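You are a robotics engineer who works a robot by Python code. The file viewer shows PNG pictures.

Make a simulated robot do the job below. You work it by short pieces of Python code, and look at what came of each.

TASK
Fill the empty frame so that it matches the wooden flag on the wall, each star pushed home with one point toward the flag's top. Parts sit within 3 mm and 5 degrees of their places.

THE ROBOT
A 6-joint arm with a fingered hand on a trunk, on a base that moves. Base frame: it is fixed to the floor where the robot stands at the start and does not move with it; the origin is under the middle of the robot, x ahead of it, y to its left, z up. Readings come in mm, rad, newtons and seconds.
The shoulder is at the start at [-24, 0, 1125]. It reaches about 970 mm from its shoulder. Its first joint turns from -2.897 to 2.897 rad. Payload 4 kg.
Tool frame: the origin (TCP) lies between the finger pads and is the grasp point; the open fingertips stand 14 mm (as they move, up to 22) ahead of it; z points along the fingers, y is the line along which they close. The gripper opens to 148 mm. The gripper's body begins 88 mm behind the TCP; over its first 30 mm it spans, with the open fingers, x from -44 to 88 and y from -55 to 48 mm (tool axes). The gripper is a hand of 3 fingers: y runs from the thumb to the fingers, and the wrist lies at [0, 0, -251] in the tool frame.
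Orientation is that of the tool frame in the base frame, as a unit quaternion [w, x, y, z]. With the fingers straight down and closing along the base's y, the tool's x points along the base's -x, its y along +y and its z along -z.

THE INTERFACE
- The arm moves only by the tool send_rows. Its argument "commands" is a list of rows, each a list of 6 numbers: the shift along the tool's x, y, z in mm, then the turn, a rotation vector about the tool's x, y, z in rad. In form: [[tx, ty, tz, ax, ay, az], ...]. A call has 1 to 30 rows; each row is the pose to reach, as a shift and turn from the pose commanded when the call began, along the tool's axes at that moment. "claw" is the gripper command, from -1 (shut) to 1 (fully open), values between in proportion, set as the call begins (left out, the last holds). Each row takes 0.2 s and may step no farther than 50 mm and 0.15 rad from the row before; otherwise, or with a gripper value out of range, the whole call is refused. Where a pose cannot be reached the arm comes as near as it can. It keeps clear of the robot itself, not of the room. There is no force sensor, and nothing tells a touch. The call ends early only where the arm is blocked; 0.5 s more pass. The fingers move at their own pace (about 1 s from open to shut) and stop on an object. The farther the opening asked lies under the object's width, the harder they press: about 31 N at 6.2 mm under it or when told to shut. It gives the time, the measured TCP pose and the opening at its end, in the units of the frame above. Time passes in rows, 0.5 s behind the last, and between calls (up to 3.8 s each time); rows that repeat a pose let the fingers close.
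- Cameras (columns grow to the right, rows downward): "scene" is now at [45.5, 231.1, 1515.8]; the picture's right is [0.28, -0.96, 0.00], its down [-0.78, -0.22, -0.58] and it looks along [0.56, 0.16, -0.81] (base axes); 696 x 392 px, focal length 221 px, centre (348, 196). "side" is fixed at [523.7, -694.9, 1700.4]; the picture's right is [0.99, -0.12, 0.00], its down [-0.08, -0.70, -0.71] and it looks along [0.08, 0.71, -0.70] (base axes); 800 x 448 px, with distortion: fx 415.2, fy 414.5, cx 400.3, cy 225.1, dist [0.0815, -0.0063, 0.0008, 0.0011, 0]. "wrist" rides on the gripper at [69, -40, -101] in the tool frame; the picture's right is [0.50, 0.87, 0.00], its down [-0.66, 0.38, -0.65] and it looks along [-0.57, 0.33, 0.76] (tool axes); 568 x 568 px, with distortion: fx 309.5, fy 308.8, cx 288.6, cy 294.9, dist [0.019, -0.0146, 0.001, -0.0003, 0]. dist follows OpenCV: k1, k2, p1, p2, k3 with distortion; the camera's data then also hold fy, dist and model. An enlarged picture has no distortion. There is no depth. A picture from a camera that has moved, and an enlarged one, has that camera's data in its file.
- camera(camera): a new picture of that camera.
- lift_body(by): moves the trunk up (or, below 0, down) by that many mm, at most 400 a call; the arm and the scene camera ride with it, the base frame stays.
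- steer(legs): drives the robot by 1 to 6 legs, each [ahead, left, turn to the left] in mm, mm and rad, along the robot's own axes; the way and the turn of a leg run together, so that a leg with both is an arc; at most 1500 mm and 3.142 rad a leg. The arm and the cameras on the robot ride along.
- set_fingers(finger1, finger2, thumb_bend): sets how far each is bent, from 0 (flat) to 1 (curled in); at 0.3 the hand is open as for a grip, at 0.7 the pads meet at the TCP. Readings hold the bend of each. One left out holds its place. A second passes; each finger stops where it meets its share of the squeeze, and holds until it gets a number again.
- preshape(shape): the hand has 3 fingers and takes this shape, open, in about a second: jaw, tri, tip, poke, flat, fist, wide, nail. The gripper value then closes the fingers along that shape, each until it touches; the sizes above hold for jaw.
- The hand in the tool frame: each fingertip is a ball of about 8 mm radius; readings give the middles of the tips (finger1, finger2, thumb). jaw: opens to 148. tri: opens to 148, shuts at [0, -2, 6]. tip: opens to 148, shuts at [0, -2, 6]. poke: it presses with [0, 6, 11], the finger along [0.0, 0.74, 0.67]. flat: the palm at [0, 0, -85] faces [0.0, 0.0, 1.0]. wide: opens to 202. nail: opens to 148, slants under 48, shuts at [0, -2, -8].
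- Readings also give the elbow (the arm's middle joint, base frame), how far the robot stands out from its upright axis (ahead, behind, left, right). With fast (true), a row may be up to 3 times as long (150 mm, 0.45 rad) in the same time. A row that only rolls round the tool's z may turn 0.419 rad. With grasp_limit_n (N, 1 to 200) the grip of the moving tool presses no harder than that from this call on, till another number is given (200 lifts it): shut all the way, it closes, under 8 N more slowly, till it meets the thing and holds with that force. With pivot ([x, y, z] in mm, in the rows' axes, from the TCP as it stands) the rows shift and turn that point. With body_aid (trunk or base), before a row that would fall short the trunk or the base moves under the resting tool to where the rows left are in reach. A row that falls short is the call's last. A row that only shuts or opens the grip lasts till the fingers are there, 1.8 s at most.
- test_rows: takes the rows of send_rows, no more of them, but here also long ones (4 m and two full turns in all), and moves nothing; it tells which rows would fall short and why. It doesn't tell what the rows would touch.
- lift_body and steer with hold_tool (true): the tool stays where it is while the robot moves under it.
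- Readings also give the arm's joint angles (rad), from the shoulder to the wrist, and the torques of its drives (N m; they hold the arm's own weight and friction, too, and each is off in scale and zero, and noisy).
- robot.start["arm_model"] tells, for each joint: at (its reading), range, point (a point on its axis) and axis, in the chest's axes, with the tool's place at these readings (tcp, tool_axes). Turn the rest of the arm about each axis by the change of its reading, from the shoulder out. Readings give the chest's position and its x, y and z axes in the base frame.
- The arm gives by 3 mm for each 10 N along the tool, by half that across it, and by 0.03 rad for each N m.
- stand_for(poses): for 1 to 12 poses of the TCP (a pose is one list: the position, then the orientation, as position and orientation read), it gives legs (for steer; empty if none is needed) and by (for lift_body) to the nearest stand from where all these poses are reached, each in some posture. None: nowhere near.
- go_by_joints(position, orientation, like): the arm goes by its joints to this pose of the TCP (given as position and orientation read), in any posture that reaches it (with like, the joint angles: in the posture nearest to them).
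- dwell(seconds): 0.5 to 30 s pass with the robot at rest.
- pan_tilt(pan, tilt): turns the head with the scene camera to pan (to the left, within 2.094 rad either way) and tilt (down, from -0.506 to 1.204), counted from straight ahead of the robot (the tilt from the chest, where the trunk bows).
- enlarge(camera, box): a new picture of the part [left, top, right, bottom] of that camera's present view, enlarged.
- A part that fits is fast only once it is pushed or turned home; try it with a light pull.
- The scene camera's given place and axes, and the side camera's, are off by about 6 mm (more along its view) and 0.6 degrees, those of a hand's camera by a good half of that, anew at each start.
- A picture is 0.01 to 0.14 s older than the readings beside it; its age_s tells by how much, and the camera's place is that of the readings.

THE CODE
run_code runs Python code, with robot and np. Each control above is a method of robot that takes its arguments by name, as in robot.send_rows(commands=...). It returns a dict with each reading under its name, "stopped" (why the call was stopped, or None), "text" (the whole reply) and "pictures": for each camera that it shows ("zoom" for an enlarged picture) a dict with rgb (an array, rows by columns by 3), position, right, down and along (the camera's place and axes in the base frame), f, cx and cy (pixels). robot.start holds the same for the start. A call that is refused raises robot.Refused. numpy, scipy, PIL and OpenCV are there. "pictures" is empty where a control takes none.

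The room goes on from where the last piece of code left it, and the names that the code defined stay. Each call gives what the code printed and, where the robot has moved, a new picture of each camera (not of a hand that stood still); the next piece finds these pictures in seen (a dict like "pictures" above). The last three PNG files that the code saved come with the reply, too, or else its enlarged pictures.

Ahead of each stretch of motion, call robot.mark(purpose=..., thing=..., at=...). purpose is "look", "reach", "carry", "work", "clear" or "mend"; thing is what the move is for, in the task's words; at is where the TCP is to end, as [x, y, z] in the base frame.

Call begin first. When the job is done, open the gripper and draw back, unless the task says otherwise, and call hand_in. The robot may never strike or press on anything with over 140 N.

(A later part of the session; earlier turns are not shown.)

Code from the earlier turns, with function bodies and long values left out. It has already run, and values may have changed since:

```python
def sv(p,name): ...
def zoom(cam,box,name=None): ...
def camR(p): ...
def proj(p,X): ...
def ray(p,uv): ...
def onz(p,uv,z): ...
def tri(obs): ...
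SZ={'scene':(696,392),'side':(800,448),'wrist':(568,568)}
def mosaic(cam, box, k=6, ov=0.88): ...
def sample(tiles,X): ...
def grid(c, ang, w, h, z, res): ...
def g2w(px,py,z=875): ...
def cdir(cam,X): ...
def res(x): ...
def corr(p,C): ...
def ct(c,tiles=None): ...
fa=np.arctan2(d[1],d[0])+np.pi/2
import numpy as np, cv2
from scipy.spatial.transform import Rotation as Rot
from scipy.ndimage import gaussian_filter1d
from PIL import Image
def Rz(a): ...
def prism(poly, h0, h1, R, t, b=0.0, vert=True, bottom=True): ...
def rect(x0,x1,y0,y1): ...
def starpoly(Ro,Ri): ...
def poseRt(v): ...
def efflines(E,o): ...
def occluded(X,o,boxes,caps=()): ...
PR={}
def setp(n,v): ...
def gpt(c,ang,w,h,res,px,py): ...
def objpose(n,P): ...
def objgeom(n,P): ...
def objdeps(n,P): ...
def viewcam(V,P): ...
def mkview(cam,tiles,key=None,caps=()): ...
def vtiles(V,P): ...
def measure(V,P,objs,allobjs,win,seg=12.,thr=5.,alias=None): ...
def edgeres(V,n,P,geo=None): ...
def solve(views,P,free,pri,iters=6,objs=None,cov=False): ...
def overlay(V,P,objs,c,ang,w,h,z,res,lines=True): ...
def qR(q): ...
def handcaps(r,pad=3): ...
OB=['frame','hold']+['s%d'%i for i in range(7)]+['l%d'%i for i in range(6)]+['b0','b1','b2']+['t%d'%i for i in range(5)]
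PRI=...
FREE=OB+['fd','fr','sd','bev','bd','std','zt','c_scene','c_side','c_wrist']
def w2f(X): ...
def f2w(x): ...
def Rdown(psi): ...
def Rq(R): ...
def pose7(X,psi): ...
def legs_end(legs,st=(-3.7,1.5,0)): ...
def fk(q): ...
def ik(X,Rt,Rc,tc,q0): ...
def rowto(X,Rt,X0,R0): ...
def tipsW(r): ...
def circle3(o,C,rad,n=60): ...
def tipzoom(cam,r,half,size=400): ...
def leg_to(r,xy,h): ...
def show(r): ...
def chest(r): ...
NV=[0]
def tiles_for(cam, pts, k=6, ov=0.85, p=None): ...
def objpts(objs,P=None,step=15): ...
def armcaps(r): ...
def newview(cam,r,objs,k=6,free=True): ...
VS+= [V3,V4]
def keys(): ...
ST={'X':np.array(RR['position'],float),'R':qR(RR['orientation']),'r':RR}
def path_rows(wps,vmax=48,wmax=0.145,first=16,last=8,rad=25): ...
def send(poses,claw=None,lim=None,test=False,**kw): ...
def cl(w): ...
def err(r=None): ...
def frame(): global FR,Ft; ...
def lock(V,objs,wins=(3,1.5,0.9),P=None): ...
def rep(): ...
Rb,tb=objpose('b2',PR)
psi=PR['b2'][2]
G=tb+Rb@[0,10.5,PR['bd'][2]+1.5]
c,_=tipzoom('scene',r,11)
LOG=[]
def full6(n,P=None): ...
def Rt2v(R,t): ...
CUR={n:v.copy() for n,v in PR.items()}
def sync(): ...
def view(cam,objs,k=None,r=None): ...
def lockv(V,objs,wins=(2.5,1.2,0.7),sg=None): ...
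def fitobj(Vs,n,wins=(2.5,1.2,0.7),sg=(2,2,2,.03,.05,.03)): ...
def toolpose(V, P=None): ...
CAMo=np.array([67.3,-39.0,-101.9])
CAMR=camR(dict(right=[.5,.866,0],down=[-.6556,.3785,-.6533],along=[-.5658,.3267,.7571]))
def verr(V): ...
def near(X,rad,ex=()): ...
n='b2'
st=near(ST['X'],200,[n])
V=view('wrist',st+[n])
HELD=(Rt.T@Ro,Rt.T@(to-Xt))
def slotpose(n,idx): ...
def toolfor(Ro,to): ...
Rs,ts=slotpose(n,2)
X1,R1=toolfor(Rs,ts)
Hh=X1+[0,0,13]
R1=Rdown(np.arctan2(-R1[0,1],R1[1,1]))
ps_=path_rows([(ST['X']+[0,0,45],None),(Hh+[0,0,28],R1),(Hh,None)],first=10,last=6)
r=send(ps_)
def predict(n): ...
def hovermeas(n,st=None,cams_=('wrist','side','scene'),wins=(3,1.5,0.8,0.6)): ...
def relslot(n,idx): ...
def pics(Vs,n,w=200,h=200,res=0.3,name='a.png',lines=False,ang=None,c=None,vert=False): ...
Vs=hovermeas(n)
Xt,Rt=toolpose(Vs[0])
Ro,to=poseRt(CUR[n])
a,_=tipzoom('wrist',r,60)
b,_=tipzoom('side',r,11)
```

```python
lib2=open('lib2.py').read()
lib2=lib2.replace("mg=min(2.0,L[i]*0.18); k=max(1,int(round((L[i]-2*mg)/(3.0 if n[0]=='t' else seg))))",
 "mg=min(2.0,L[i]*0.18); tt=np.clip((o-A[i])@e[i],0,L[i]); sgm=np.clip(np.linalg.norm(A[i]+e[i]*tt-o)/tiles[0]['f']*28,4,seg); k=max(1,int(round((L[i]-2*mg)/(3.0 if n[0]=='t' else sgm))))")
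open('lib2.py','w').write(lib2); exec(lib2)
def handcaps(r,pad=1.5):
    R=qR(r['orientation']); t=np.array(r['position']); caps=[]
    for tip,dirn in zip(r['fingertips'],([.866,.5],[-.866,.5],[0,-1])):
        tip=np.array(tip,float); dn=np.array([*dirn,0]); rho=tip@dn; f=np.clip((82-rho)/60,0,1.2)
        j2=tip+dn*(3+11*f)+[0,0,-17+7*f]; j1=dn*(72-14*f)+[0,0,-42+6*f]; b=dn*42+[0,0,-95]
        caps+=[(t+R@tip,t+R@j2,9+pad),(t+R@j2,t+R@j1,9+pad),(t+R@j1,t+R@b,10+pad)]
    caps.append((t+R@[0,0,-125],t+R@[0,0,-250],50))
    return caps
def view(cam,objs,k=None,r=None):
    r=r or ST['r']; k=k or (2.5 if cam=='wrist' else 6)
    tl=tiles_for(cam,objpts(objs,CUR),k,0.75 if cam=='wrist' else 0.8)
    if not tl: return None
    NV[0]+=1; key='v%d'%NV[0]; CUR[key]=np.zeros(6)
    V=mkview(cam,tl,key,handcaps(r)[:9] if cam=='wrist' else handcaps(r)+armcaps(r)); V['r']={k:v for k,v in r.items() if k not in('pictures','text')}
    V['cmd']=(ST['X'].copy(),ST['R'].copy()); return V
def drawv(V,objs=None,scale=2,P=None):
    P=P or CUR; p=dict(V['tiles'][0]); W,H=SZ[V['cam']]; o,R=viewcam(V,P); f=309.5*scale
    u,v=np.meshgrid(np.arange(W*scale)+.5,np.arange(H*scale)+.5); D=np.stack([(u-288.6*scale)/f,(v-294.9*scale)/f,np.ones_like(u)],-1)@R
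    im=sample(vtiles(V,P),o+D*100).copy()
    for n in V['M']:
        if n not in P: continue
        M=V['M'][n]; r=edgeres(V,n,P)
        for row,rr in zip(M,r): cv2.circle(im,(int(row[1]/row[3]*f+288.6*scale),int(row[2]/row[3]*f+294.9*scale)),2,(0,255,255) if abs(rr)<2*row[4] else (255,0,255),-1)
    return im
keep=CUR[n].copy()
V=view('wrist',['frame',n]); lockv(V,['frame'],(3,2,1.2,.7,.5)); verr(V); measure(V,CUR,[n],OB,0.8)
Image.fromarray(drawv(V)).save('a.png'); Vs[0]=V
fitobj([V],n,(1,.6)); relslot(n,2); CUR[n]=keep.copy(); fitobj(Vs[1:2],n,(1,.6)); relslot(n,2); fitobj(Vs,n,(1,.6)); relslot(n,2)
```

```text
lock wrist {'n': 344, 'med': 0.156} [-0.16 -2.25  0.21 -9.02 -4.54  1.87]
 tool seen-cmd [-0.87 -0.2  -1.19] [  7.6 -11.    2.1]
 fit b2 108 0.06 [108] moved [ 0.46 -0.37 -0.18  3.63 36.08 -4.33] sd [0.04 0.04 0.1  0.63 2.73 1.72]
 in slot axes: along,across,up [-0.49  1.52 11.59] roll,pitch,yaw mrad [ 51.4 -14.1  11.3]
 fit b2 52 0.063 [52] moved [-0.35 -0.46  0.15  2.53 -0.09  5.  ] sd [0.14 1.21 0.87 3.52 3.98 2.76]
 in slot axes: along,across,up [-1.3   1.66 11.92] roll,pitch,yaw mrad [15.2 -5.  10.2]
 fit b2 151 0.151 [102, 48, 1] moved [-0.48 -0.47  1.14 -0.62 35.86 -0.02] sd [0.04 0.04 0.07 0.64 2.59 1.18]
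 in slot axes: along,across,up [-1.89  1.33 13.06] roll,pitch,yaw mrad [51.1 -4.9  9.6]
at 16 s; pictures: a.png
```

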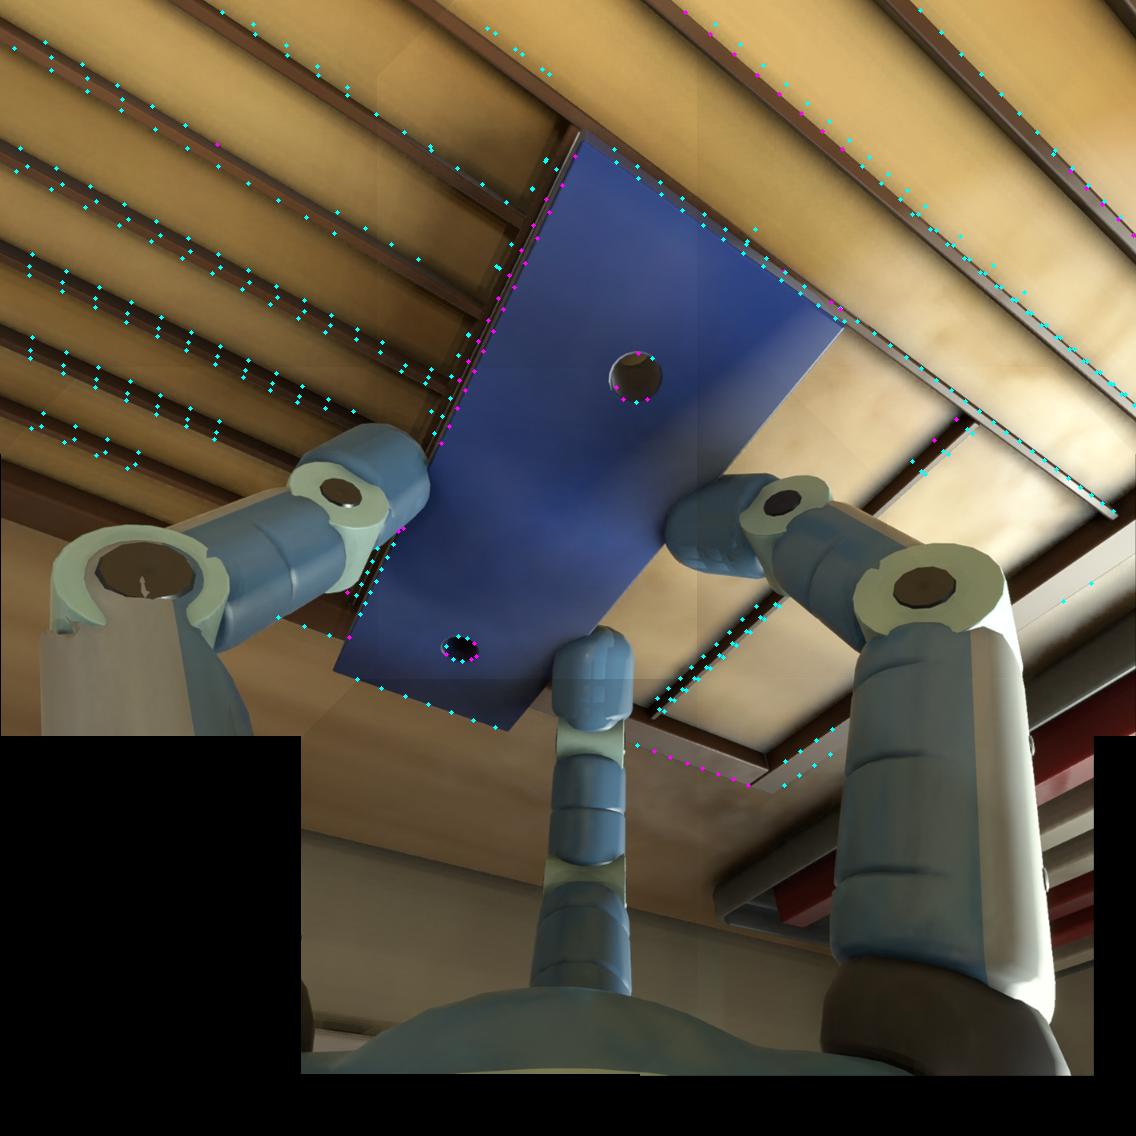

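```python
lib2=open('lib2.py').read()
lib2=lib2.replace("def measure(V,P,objs,allobjs,win,seg=12.,thr=5.,alias=None):","def measure(V,P,objs,allobjs,win,seg=12.,thr=5.,prof=False):")
lib2=lib2.replace("""                gg=g[a]; pk=""","""                if prof:
                    d=R@(X[j]-o); d/=np.linalg.norm(d); SS=np.arange(-int(win*10),int(win*10)+1)*0.1
                    gs=np.maximum(g[a]-0.8*gaussian_filter1d(g[a],8.),0); gs=gaussian_filter1d(gs,max(0.12/st,0.5))
                    out.append([idx[j],*d,1.,ts[j],dist[j],*np.interp(SS,S,gs/(gs+8))]); continue
                gg=g[a]; pk=""")
lib2+=r'''
def coarse(Vs,P,objs,allobjs,pn,sg,win=4.,N=3000,seed=0,basis=None):
    Js=[];Gs=[]
    for V in Vs:
        measure(V,P,objs,allobjs,win,prof=True)
        for n in objs:
            if n not in V['M']: continue
            r=edgeres(V,n,P); J=[]
            for j in range(len(P[pn])):
                Q=dict(P); Q[pn]=P[pn].copy(); Q[pn][j]+=1e-5; J.append((edgeres(V,n,Q)-r)/1e-5)
            Js.append(np.array(J).T); Gs.append(V['M'].pop(n)[:,7:])
    if not Js: return None
    J=np.concatenate(Js); G=np.concatenate(Gs); rng=np.random.default_rng(seed)
    if len(J)>700: k=rng.choice(len(J),700,replace=False); J=J[k]; G=G[k]
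    B=np.diag(np.array(sg,float)[:len(P[pn])]) if basis is None else basis
    JB=J@B; c=G.shape[1]//2; ar=np.arange(len(J))
    def score(Z,Gm):
        s=np.clip(np.rint(Z@JB.T*10).astype(int)+c,0,2*c); return Gm[ar,s].mean(1)-0.002*(Z**2).sum(1)
    Z=rng.normal(size=(N,B.shape[1])); Z[0]=0
    Hm=JB.T@JB/len(J)+np.eye(B.shape[1])*0.3; Lm=np.linalg.cholesky(np.linalg.inv(Hm))
    for sm,stp in ((5,.6),(4,.5),(3,.35),(2,.25),(1.5,.2),(1,.12),(.5,.08),(.3,.05)):
        Gm=gaussian_filter1d(G,sm,axis=1); sc=score(Z,Gm); top=Z[np.argsort(-sc)[:60]]
        Z=np.repeat(top,30,0); Z=Z+rng.normal(size=Z.shape)@Lm.T*stp*rng.uniform(0,1,(len(Z),1)); Z[::30]=top
    sc=score(Z,G); P[pn]=P[pn]+B@Z[np.argmax(sc)]; return round(float(sc.max()),3)
'''
open('lib2.py','w').write(lib2); exec(lib2)
def lockv(V,objs,sg=None,win=None):
    cam=V['cam']; sg=sg if sg is not None else {'wrist':[1.2,1.2,1.2,.003,.003,.003],'scene':[1.5,1.5,1.5,.002,.002,.002],'side':[.2,.2,.2,.0003,.0003,.0003]}[cam]
    sc=coarse([V],CUR,objs,OB,V['key'],sg,win or {'wrist':4.,'scene':4.,'side':1.5}[cam])
    if sc is None: print('no lock',cam); return
    for w in {'wrist':(.5,.4),'scene':(.8,.7),'side':(.7,.6)}[cam]:
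        measure(V,CUR,objs,OB,w)
        if not any(m in V['M'] for m in objs): print('no lock',cam); return
        inf=solve([V],CUR,[V['key']],{V['key']:(np.zeros(6),sg)},4,objs=objs)
    print(' lock',cam,sc,inf,(CUR[V['key']]*[1,1,1,1e3,1e3,1e3]).round(2))
def fitobj(Vs,n,sg=(1.5,1.5,1.2,.015,.04,.015),win=4.):
    mu=CUR[n].copy(); sc=coarse(Vs,CUR,[n],OB,n,sg,win)
    for f in (1.2,1):
        for V in Vs: measure(V,CUR,[n],OB,f*(0.5 if V['cam']=='wrist' else 0.75))
        inf=solve(Vs,CUR,[n],{n:(mu,np.array(sg)[:len(mu)])},4,objs=[n],cov=True)
    u=[1,1,1,1e3,1e3,1e3][:len(mu)]
    print(' fit',n,sc,inf['med'],[len(V['M'].get(n,[])) for V in Vs],'moved',((CUR[n]-mu)*u).round(2),'sd',(inf['sd'][n]*u).round(2))
CUR[V['key']]=np.zeros(6); CUR[n]=keep.copy()
lockv(V,['frame']); verr(V); fitobj([V],n); relslot(n,2)
Image.fromarray(drawv(V)).save('a.png')
fitobj(Vs[1:2],n); relslot(n,2); fitobj(Vs,n); relslot(n,2)
```

```text
lock wrist 0.543 {'n': 516, 'med': 0.069} [-0.6  -0.83 -1.75  1.52 -1.35  0.58]
 tool seen-cmd [-1.76 -1.14  0.32] [ 1.  -2.6  5.2]
 fit b2 0.547 0.056 [123] moved [ -0.31  -2.44   1.46   6.05 -17.09   7.19] sd [0.04 0.04 0.08 0.58 2.5  1.36]
 in slot axes: along,across,up [-1.79 -0.26 13.23] roll,pitch,yaw mrad [-1.8 -2.9 13.7]
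 fit b2 0.787 0.066 [52] moved [-0.19  0.38 -0.17 -1.19 15.89 -0.17] sd [0.12 0.95 0.68 3.24 3.94 2.51]
 in slot axes: along,across,up [-1.87  0.16 13.06] roll,pitch,yaw mrad [14.1 -3.  12.5]
 fit b2 0.632 0.078 [123, 53, 5] moved [ 0.16 -0.3   0.11  0.5  -9.01 -0.52] sd [0.03 0.03 0.05 0.54 1.99 0.93]
 in slot axes: along,across,up [-1.79 -0.17 13.17] roll,pitch,yaw mrad [ 5.1 -3.6 13. ]
at 16 s; pictures: a.png
```

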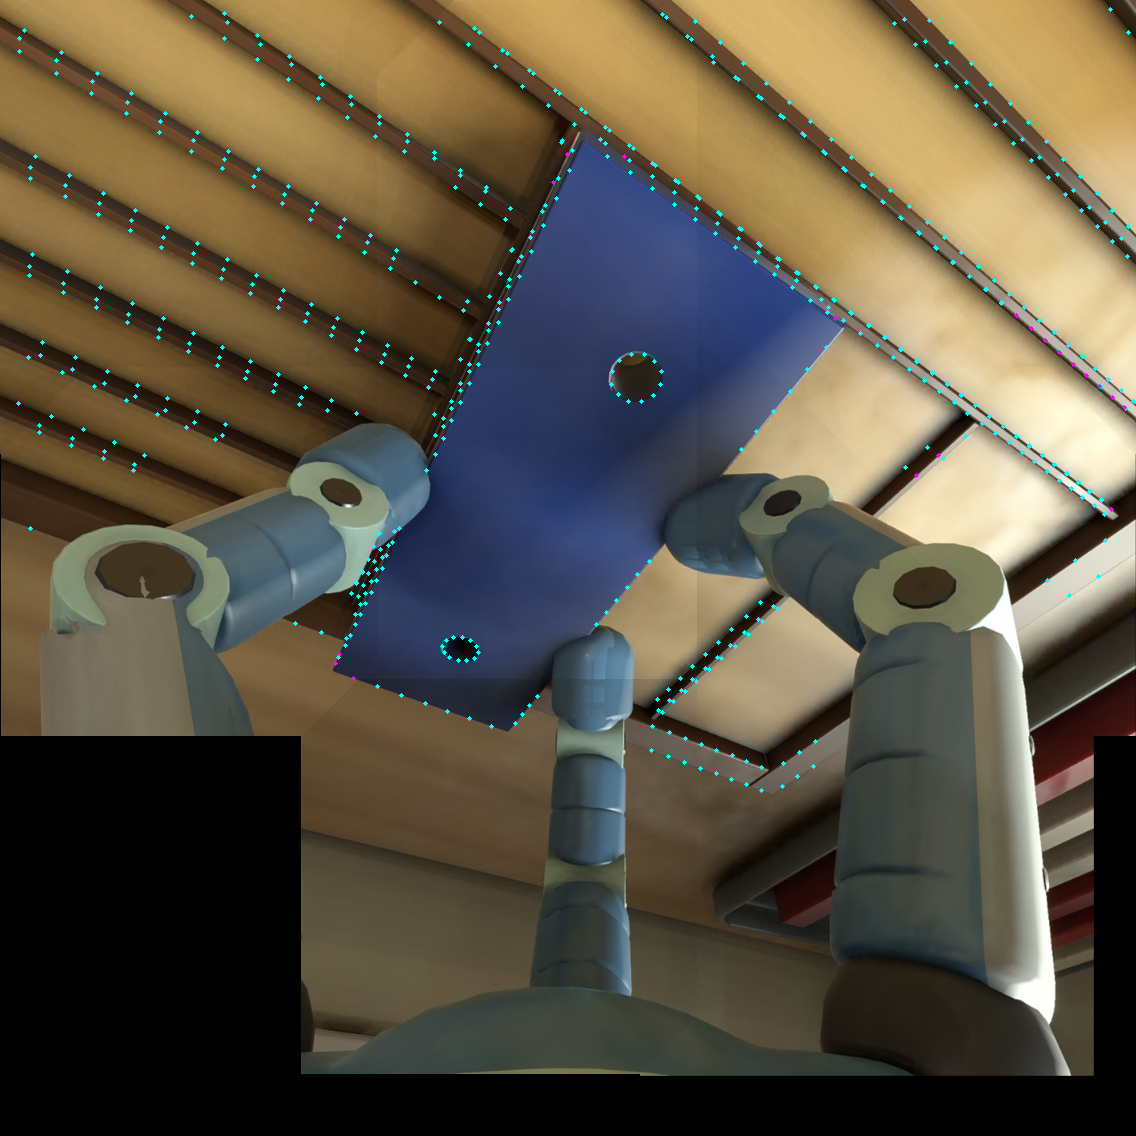

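```python
def addcal(V,objs):
    # use a locked view for the joint calibration (only things that have not been moved)
    W=dict(V); W['M']={m:V['M'][m] for m in objs if m in V['M']}; PR[V['key']]=CUR[V['key']].copy()
    PRI[V['key']]=(np.zeros(6),[.4,.4,.4,.0015,.0015,.0015] if V['cam']=='wrist' else [1,1,1,.002,.002,.002]); VS.append(W)
addcal(V,['frame']); LOG[-1]=V
def correct(n,idx,up,dacross=0,dalong=0,level=True):
    Rs,ts=slotpose(n,idx); Ro,to=poseRt(CUR[n])
    if (Rs.T@Ro)[0,0]<0: Ro=Ro@Rz(np.pi)
    a=Rot.from_matrix(Rs.T@Ro).as_rotvec()
    dR=Rs@Rot.from_rotvec([0,-a[1] if level else 0,-a[2]]).as_matrix()@Rs.T
    tgt=ts+Rs@[dalong,dacross,up]
    return tgt+dR@(ST['X']-to),dR@ST['R']
Xt,Rt=toolpose(V); Ro,to=poseRt(CUR[n]); HELD=(Rt.T@Ro,Rt.T@(to-Xt))
X,R=correct(n,2,8.8); print(X-ST['X'])
r=send([(X,R)]); err()
def hovermeas(n,st=None,cams_=('wrist','side'),**kw):
    global HELD
    st=st or ['frame']; Vs=[]; predict(n)
    for c in cams_:
        V=view(c,st+[n])
        if V is None: continue
        lockv(V,st); V['st']={m:CUR[m].copy() for m in st}
        if c=='wrist':
            V['verr']=verr(V); Xt,Rt=toolpose(V); CUR[n]=Rt2v(Rt@HELD[0],Xt+Rt@HELD[1]); LOG.append(V)
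        Vs.append(V)
    fitobj(Vs,n,**kw); Ro,to=poseRt(CUR[n]); HELD=(Rt.T@Ro,Rt.T@(to-Xt)); print(' held',HELD[1].round(2)); return Vs
Vs=hovermeas(n); relslot(n,2); Image.fromarray(drawv(Vs[0])).save('a.png')
```

```text
[ 1.879  0.655 -4.38 ]
t 16.7 pos [634.0, 441.4, 881.5] err [-0.76 -0.42 -0.06] [0.4 0.5 2.6] w 58.1 tips [[22.7, 19.6, 3.5], [-23.0, 19.3, 3.3], [-0.1, -42.2, 5.6]] chest 1128.4
 lock wrist 0.536 {'n': 509, 'med': 0.064} [-1.04 -0.4  -1.09  3.33 -1.33  1.62]
 tool seen-cmd [-1.67 -1.    0.02] [-2.3  3.7  1.5]
 lock side 0.704 {'n': 1135, 'med': 0.119} [-0.3   0.04 -0.36 -0.02  0.31 -0.35]
 fit b2 0.639 0.085 [124, 53] moved [ 0.02  0.02 -0.01 -0.13  1.23  0.87] sd [0.03 0.03 0.05 0.54 2.   0.93]
 held [ 1.69 -8.77 19.86]
 in slot axes: along,across,up [-0.02  0.08  8.5 ] roll,pitch,yaw mrad [ 4.8  7.7 -3.8]
at 17 s; pictures: scene, wrist, side, a.png
```

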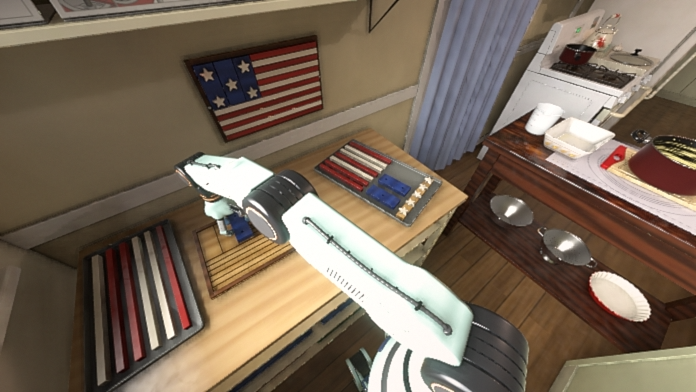

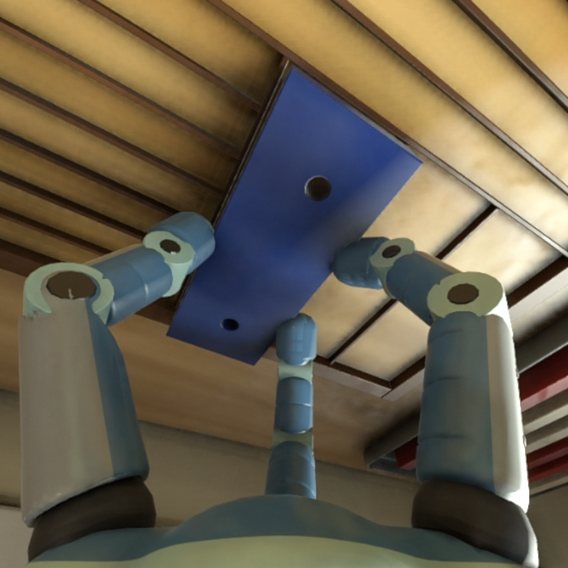

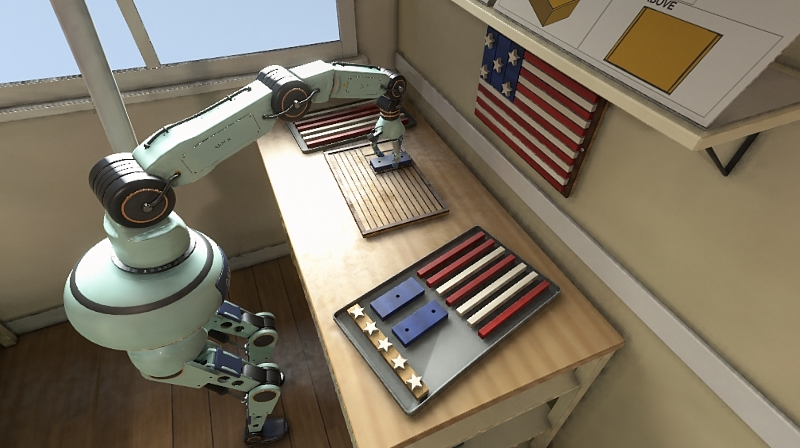

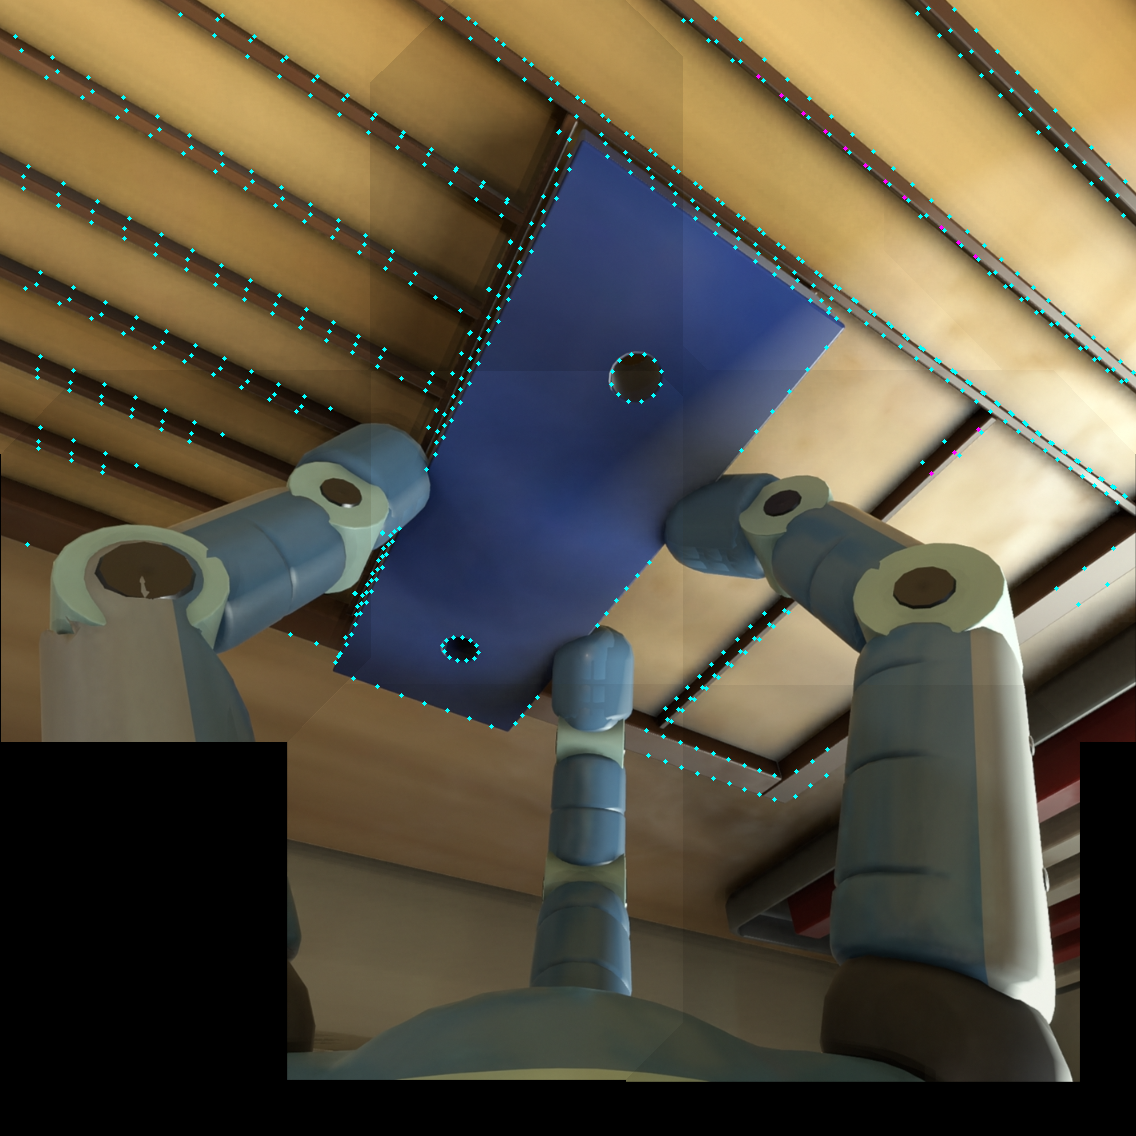

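```python
addcal(Vs[0],['frame'])
r=send([(ST['X']+[0,0,-4],ST['R']),(ST['X']+[0,0,-8.3],ST['R'])]); err()
Vs=hovermeas(n); relslot(n,2); Image.fromarray(drawv(Vs[0])).save('a.png')
```

```text
t 17.5 pos [634.1, 442.9, 873.9] err [-0.66  1.08  0.64] [-1.6  0.3  4.6] w 58.2 tips [[22.7, 19.6, 3.5], [-23.0, 19.3, 3.3], [-0.1, -42.2, 5.6]] chest 1128.4
 lock wrist 0.534 {'n': 501, 'med': 0.064} [-1.67 -0.74 -1.86  2.6  -1.3   1.65]
 tool seen-cmd [-2.11 -1.07  1.66] [-2.9  3.4  3.2]
 lock side 0.7 {'n': 1127, 'med': 0.12} [-0.3   0.03 -0.35 -0.02  0.31 -0.37]
 fit b2 0.603 0.074 [123, 45] moved [-0.32 -0.16  0.34 -0.3  -6.3  27.6 ] sd [0.03 0.03 0.05 0.56 2.03 0.94]
 held [ 2.04 -8.84 19.52]
 in slot axes: along,across,up [-0.79  0.05  2.19] roll,pitch,yaw mrad [-2.2 35.2 -2.5]
at 17 s; pictures: scene, wrist, side, a.png
```

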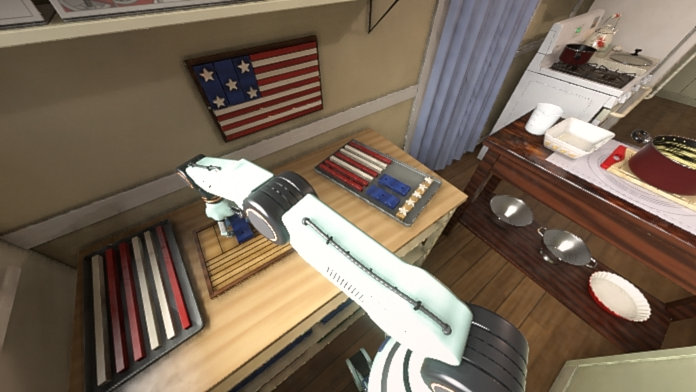

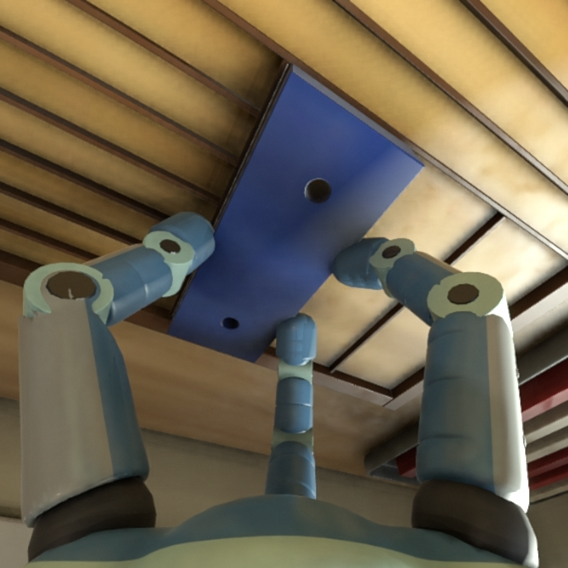

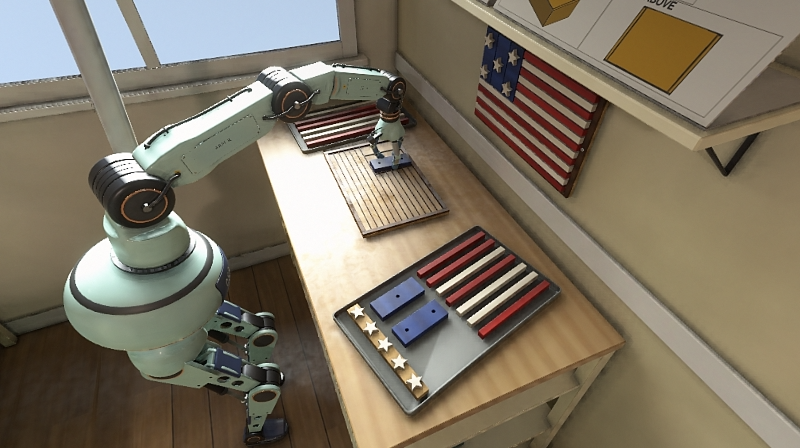

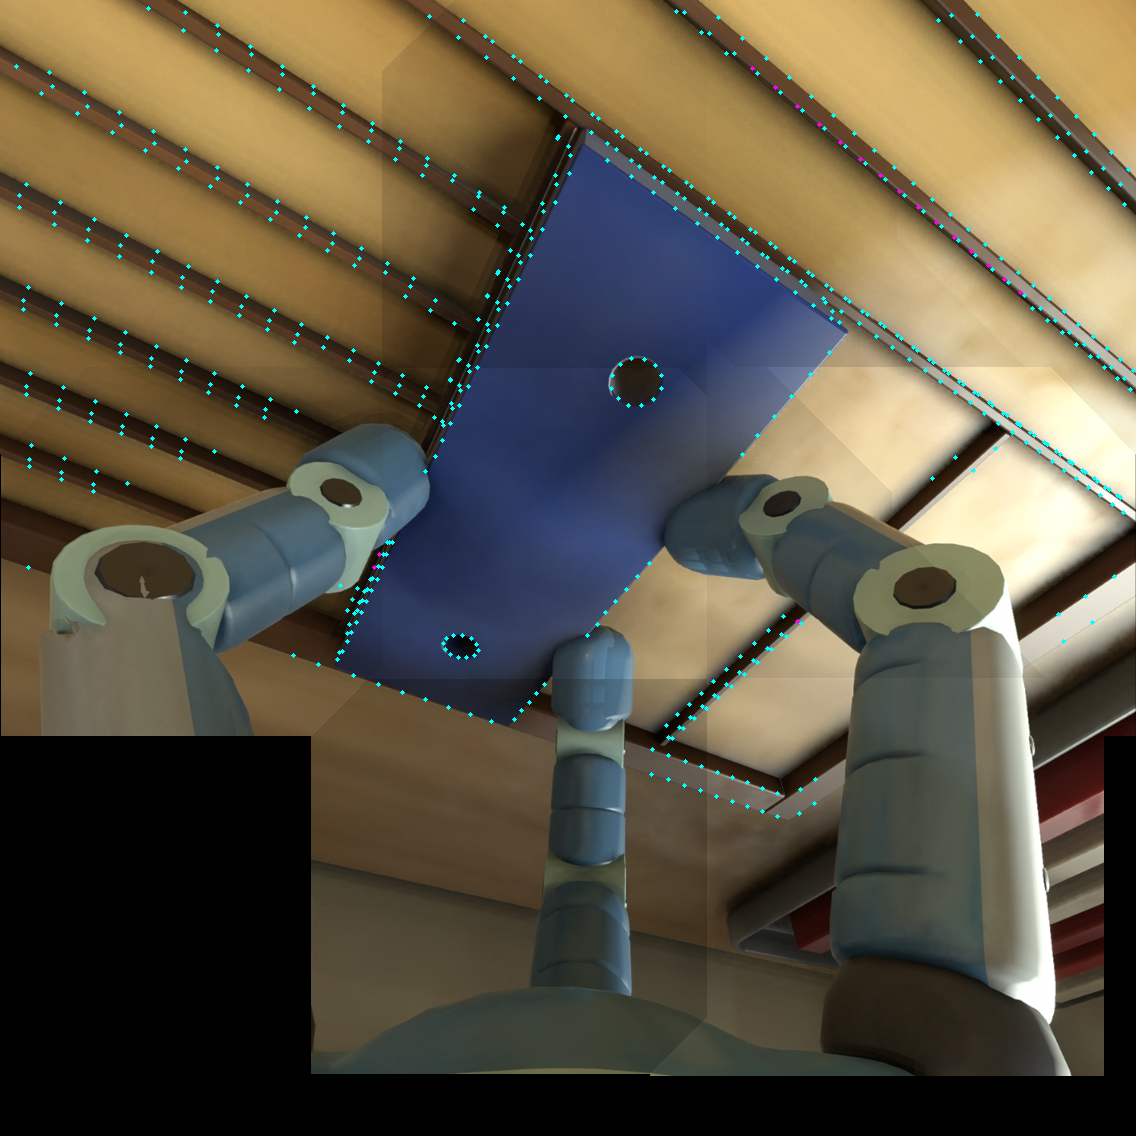

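```python
Rs,ts=slotpose(n,2)
robot.mark(purpose='work',thing='blue block',at=(ST['X']+Rs@[1.4,0,0]).tolist())
r=send([(ST['X']+Rs@[1.4,0,0.2],ST['R'])]); err()
Vs=hovermeas(n); relslot(n,2)
```

```text
t 18.0 pos [634.1, 442.8, 872.3] err [-2.01  0.61 -1.16] [-2.1  4.2  4.6] w 58.2 tips [[22.7, 19.6, 3.5], [-22.3, 19.0, 3.7], [-0.1, -42.2, 5.6]] chest 1128.4
 lock wrist 0.536 {'n': 494, 'med': 0.064} [-1.67  0.21 -1.59  2.27  0.32  0.54]
 tool seen-cmd [-2.59 -0.97  0.01] [-3.8  3.9  3.2]
 lock side 0.706 {'n': 1128, 'med': 0.118} [-0.29  0.03 -0.33 -0.02  0.3  -0.36]
 fit b2 0.597 0.08 [124, 41] moved [  0.02   0.01   0.35   1.38   4.93 -16.82] sd [0.03 0.03 0.06 0.56 2.09 1.02]
 held [ 2.02 -8.83 19.17]
 in slot axes: along,across,up [0.19 0.26 1.1 ] roll,pitch,yaw mrad [ 2.  19.1 -1. ]
at 18 s; pictures: scene, wrist, side, 287_zoom.png, 288_zoom.png, 289_zoom.png
```

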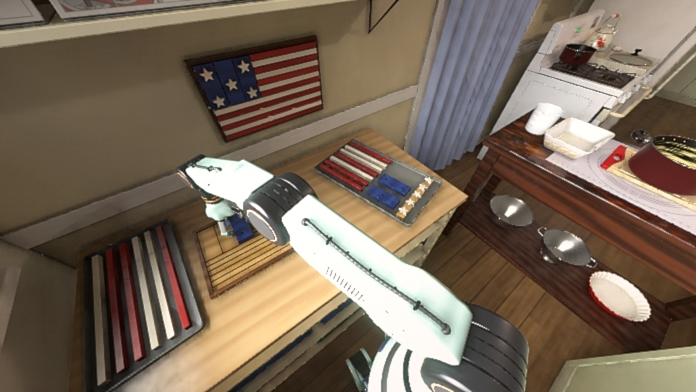

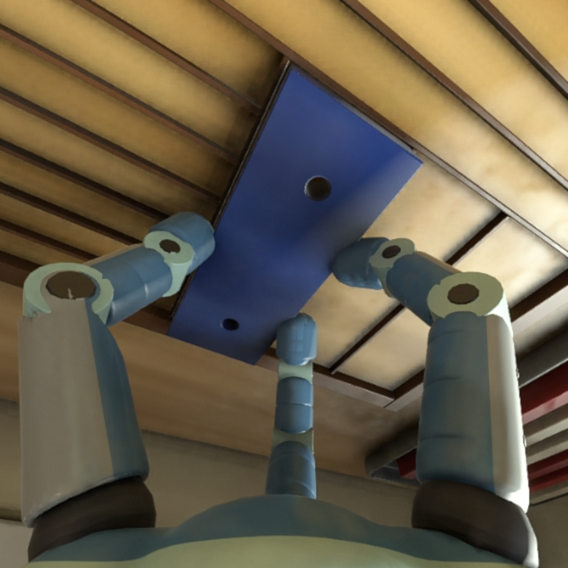

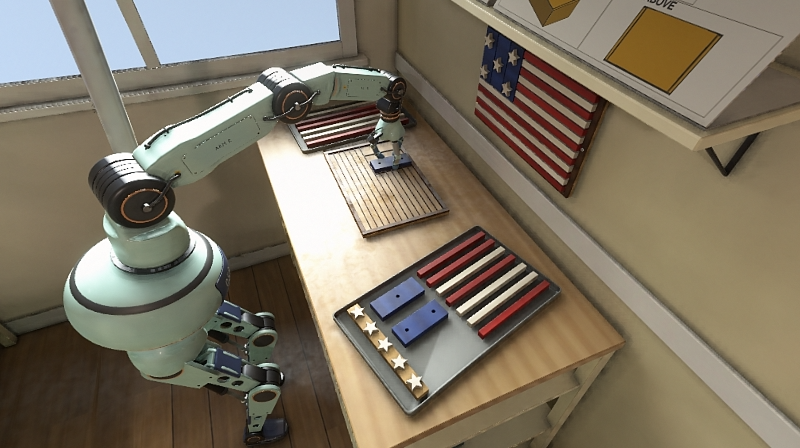

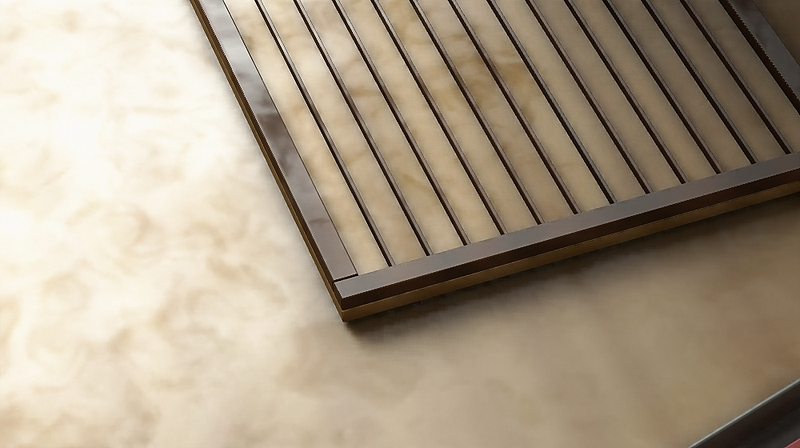

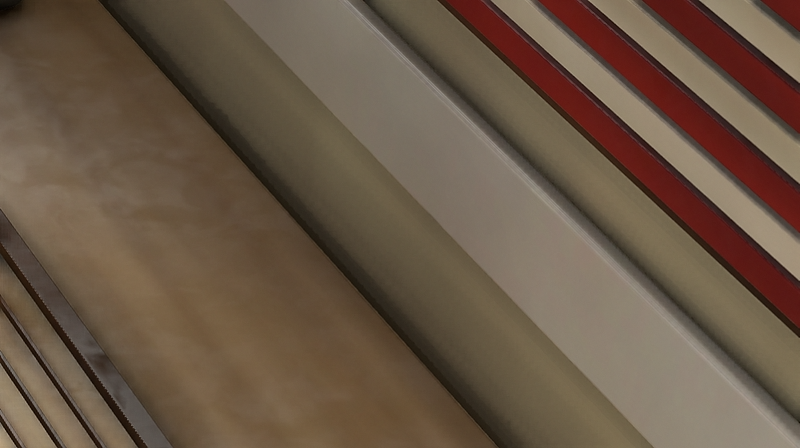

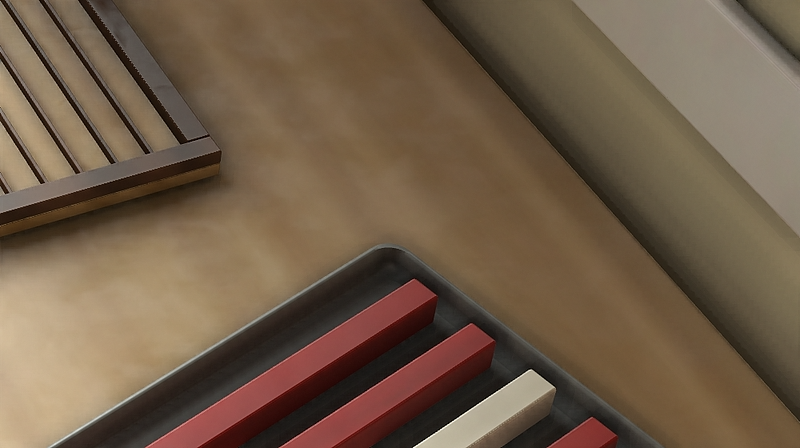

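```python
def yawof(R): return np.arctan2(-R[0,1],R[1,1])
robot.mark(purpose='clear',thing='blue block',at=(ST['X']+[0,0,30]).tolist())
X0=ST['X'].copy(); R0_=ST['R'].copy()
r=send([(X0,R0_),(X0,R0_),(X0+[0,0,8],R0_),(X0+[0,0,28],R0_)],claw=cl(84)); err()
Rs,ts=slotpose('b2',2); CUR['b2']=Rt2v(Rs,ts)
Rb,tb=objpose('s0',CUR); psi=CUR['s0'][2]-np.pi
G=tb+Rb@[0,-6,CUR['sd'][1]+3]
robot.mark(purpose='reach',thing='red stripe',at=G.tolist())
H=G+[0,0,22]
ps_=path_rows([(ST['X']+[-5,-25,22],Rdown(0.272-0.15)),(H+[-10,20,28],Rdown(psi+0.1)),(H,Rdown(psi))],first=25,last=8)
print(len(ps_),send(ps_,test=True).split('\n')[0])
r=send(ps_,claw=cl(32)); err(); print(r['joint angles'])
a,tw2=tipzoom('wrist',r,60); b,ts2=tipzoom('side',r,14); c,tc2=tipzoom('scene',r,11)
Image.fromarray(np.vstack([a,b,c])).save('a.png')
```

```text
t 20.0 pos [634.4, 442.8, 903.4] err [-1.71  0.61  1.94] [ 0.7 -1.5  4.6] w 84.2 tips [[43.2, 25.6, 6.0], [-42.9, 24.8, 6.1], [-0.2, -50.3, 5.4]] chest 1128.4
23 every row is in reach
t 25.0 pos [759.0, 15.3, 890.5] err [-1.91  1.12  0.44] [ 0.5 -1.9  0.4] w 32.4 tips [[20.7, 11.7, 5.6], [-20.1, 11.3, 4.6], [0.0, -23.6, 5.5]] chest 1128.4
[0.188, 1.031, 0.0, 0.806, 0.03, 1.169, 0.983]
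at 25 s; pictures: scene, wrist, side, a.png
```

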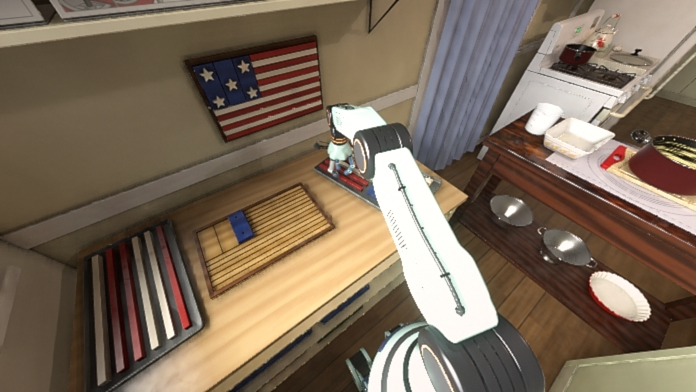

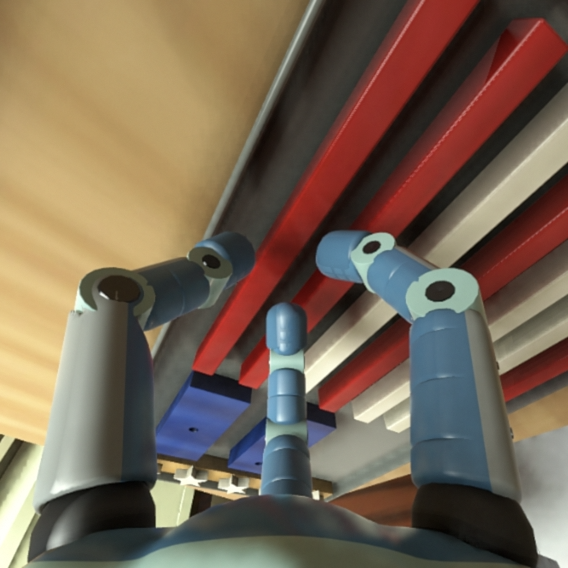

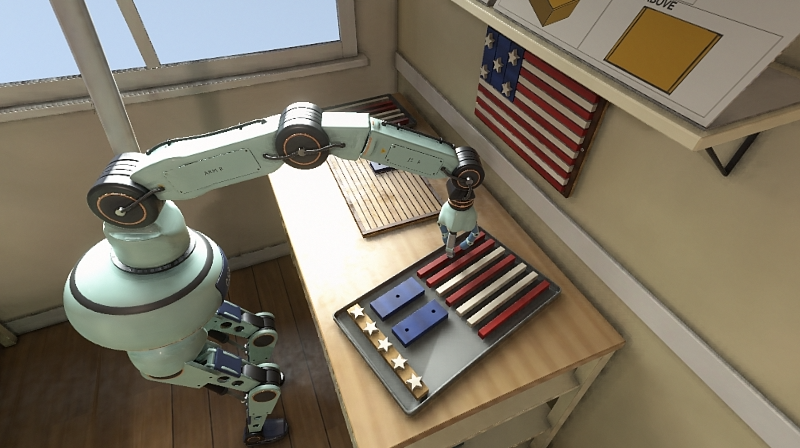

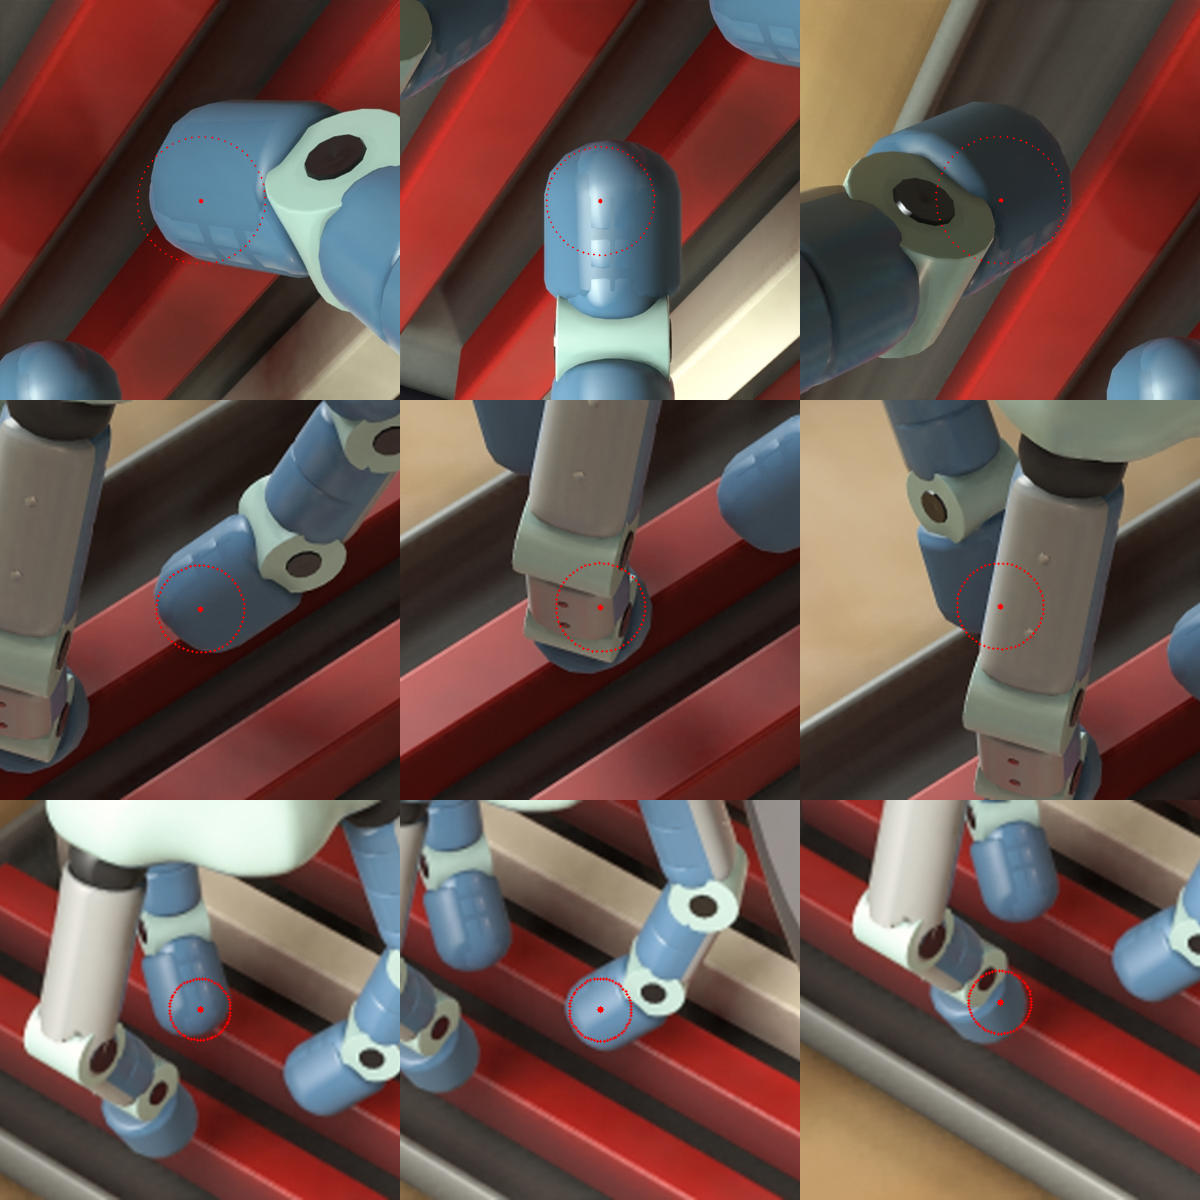

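```python
st=[m for m in near(ST['X'],330) if m!='b2']
V=view('wrist',st,3); lockv(V,st,sg=[2.5,2.5,2,.004,.004,.004],win=6); verr(V); LOG.append(V); addcal(V,st); Vh=V
print(solve(VS,PR,FREE+keys(),PRI,8,cov=True)['sd']['c_wrist']); rep()
Image.fromarray(drawv(V,P=PR)).save('a.png')
for W in VS:
    if W['cam']=='wrist' and 'r' in W:
        X,R=toolpose(W,PR); print(W['key'],'seen-read',(X-W['r']['position']).round(2),(Rot.from_matrix(R@qR(W['r']['orientation']).T).as_rotvec()*1e3).round(1), 'seen-cmd' ,*( [(X-W['cmd'][0]).round(2),(Rot.from_matrix(R@W['cmd'][1].T).as_rotvec()*1e3).round(1)] if 'cmd' in W else []))
```

```text
lock wrist 0.443 {'n': 531, 'med': 0.12} [-2.24  0.82 -1.44  0.86 -1.88 -0.27]
 tool seen-cmd [-2.52  5.41 -0.26] [ 3.9 -1.5  0.1]
[0.23  0.776 0.901 0.    0.001 0.001]
frame [596.985 354.534 852.293  -1.298]
hold [ 553.546 -233.698    0.549   30.109  259.889   15.038]
b0 [ 597.005 -107.499    0.55 ]
b1 [ 641.327 -179.869    0.55 ]
b2 [ 685.688 -252.39     0.549]
fd [212.393 135.029 201.264 122.438   7.42   13.481   4.46    1.945  18.978]
fr [-145.853  -91.674  -37.919]
sd [ 15.049  18.579 236.196 399.413]
bev [1.003]
bd [129.547  50.561  17.998  39.966   4.507]
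std [18.771  8.365  9.254]
zt [845.552 845.202]
c_scene [ -0.59    1.388  -6.782 -10.756  -0.69   -0.464]
c_side [ 5.728  3.329  1.29  -6.283  3.251 -4.13 ]
c_wrist [ 1.706 -3.505 -6.742 -6.662 -0.977  2.414]
v3 [ 0.369  0.114 -0.134 -0.584 -0.147  0.151]
v4 [-0.126 -0.076  0.007 -1.362 -1.072 -0.356]
v1 [ 0.735 -0.14   0.565 -1.021  0.903  0.09 ]
v2 [-0.435  0.04  -0.137 -0.611  0.07  -0.203]
v5 [-0.532 -0.147 -0.202  0.472  1.261 -0.26 ]
v10 [ 0.21  -0.278 -0.416  0.796 -0.662  0.56 ]
v11 [-0.195  0.102  0.259  2.253 -0.761  1.424]
v17 [-0.082  0.68  -0.675  0.028 -1.212 -0.355]
v4 seen-read [ 0.12 -0.17  0.55] [ 0.6 -1.   0.1] seen-cmd
v1 seen-read [-0.57  0.34 -0.35] [ 0.3 -0.8  2.2] seen-cmd
v5 seen-read [ 0.25  0.32 -0.61] [ 0.2 -0.2  1.3] seen-cmd
v10 seen-read [-0.78  0.53 -0.32] [-2.6  0.7 -2. ] seen-cmd [-1.47  0.47 -0.26] [ 1.9 -2.7  5.7]
v11 seen-read [-0.6   1.04 -0.53] [-1.7  2.6 -0.5] seen-cmd [-1.37  0.62 -0.59] [-1.3  3.2  2.1]
v17 seen-read [ 1.13  2.81 -1.3 ] [2.4 0.4 0.2] seen-cmd [-0.77  3.92 -0.86] [ 3.  -1.5  0.6]
at 25 s; pictures: a.png
```

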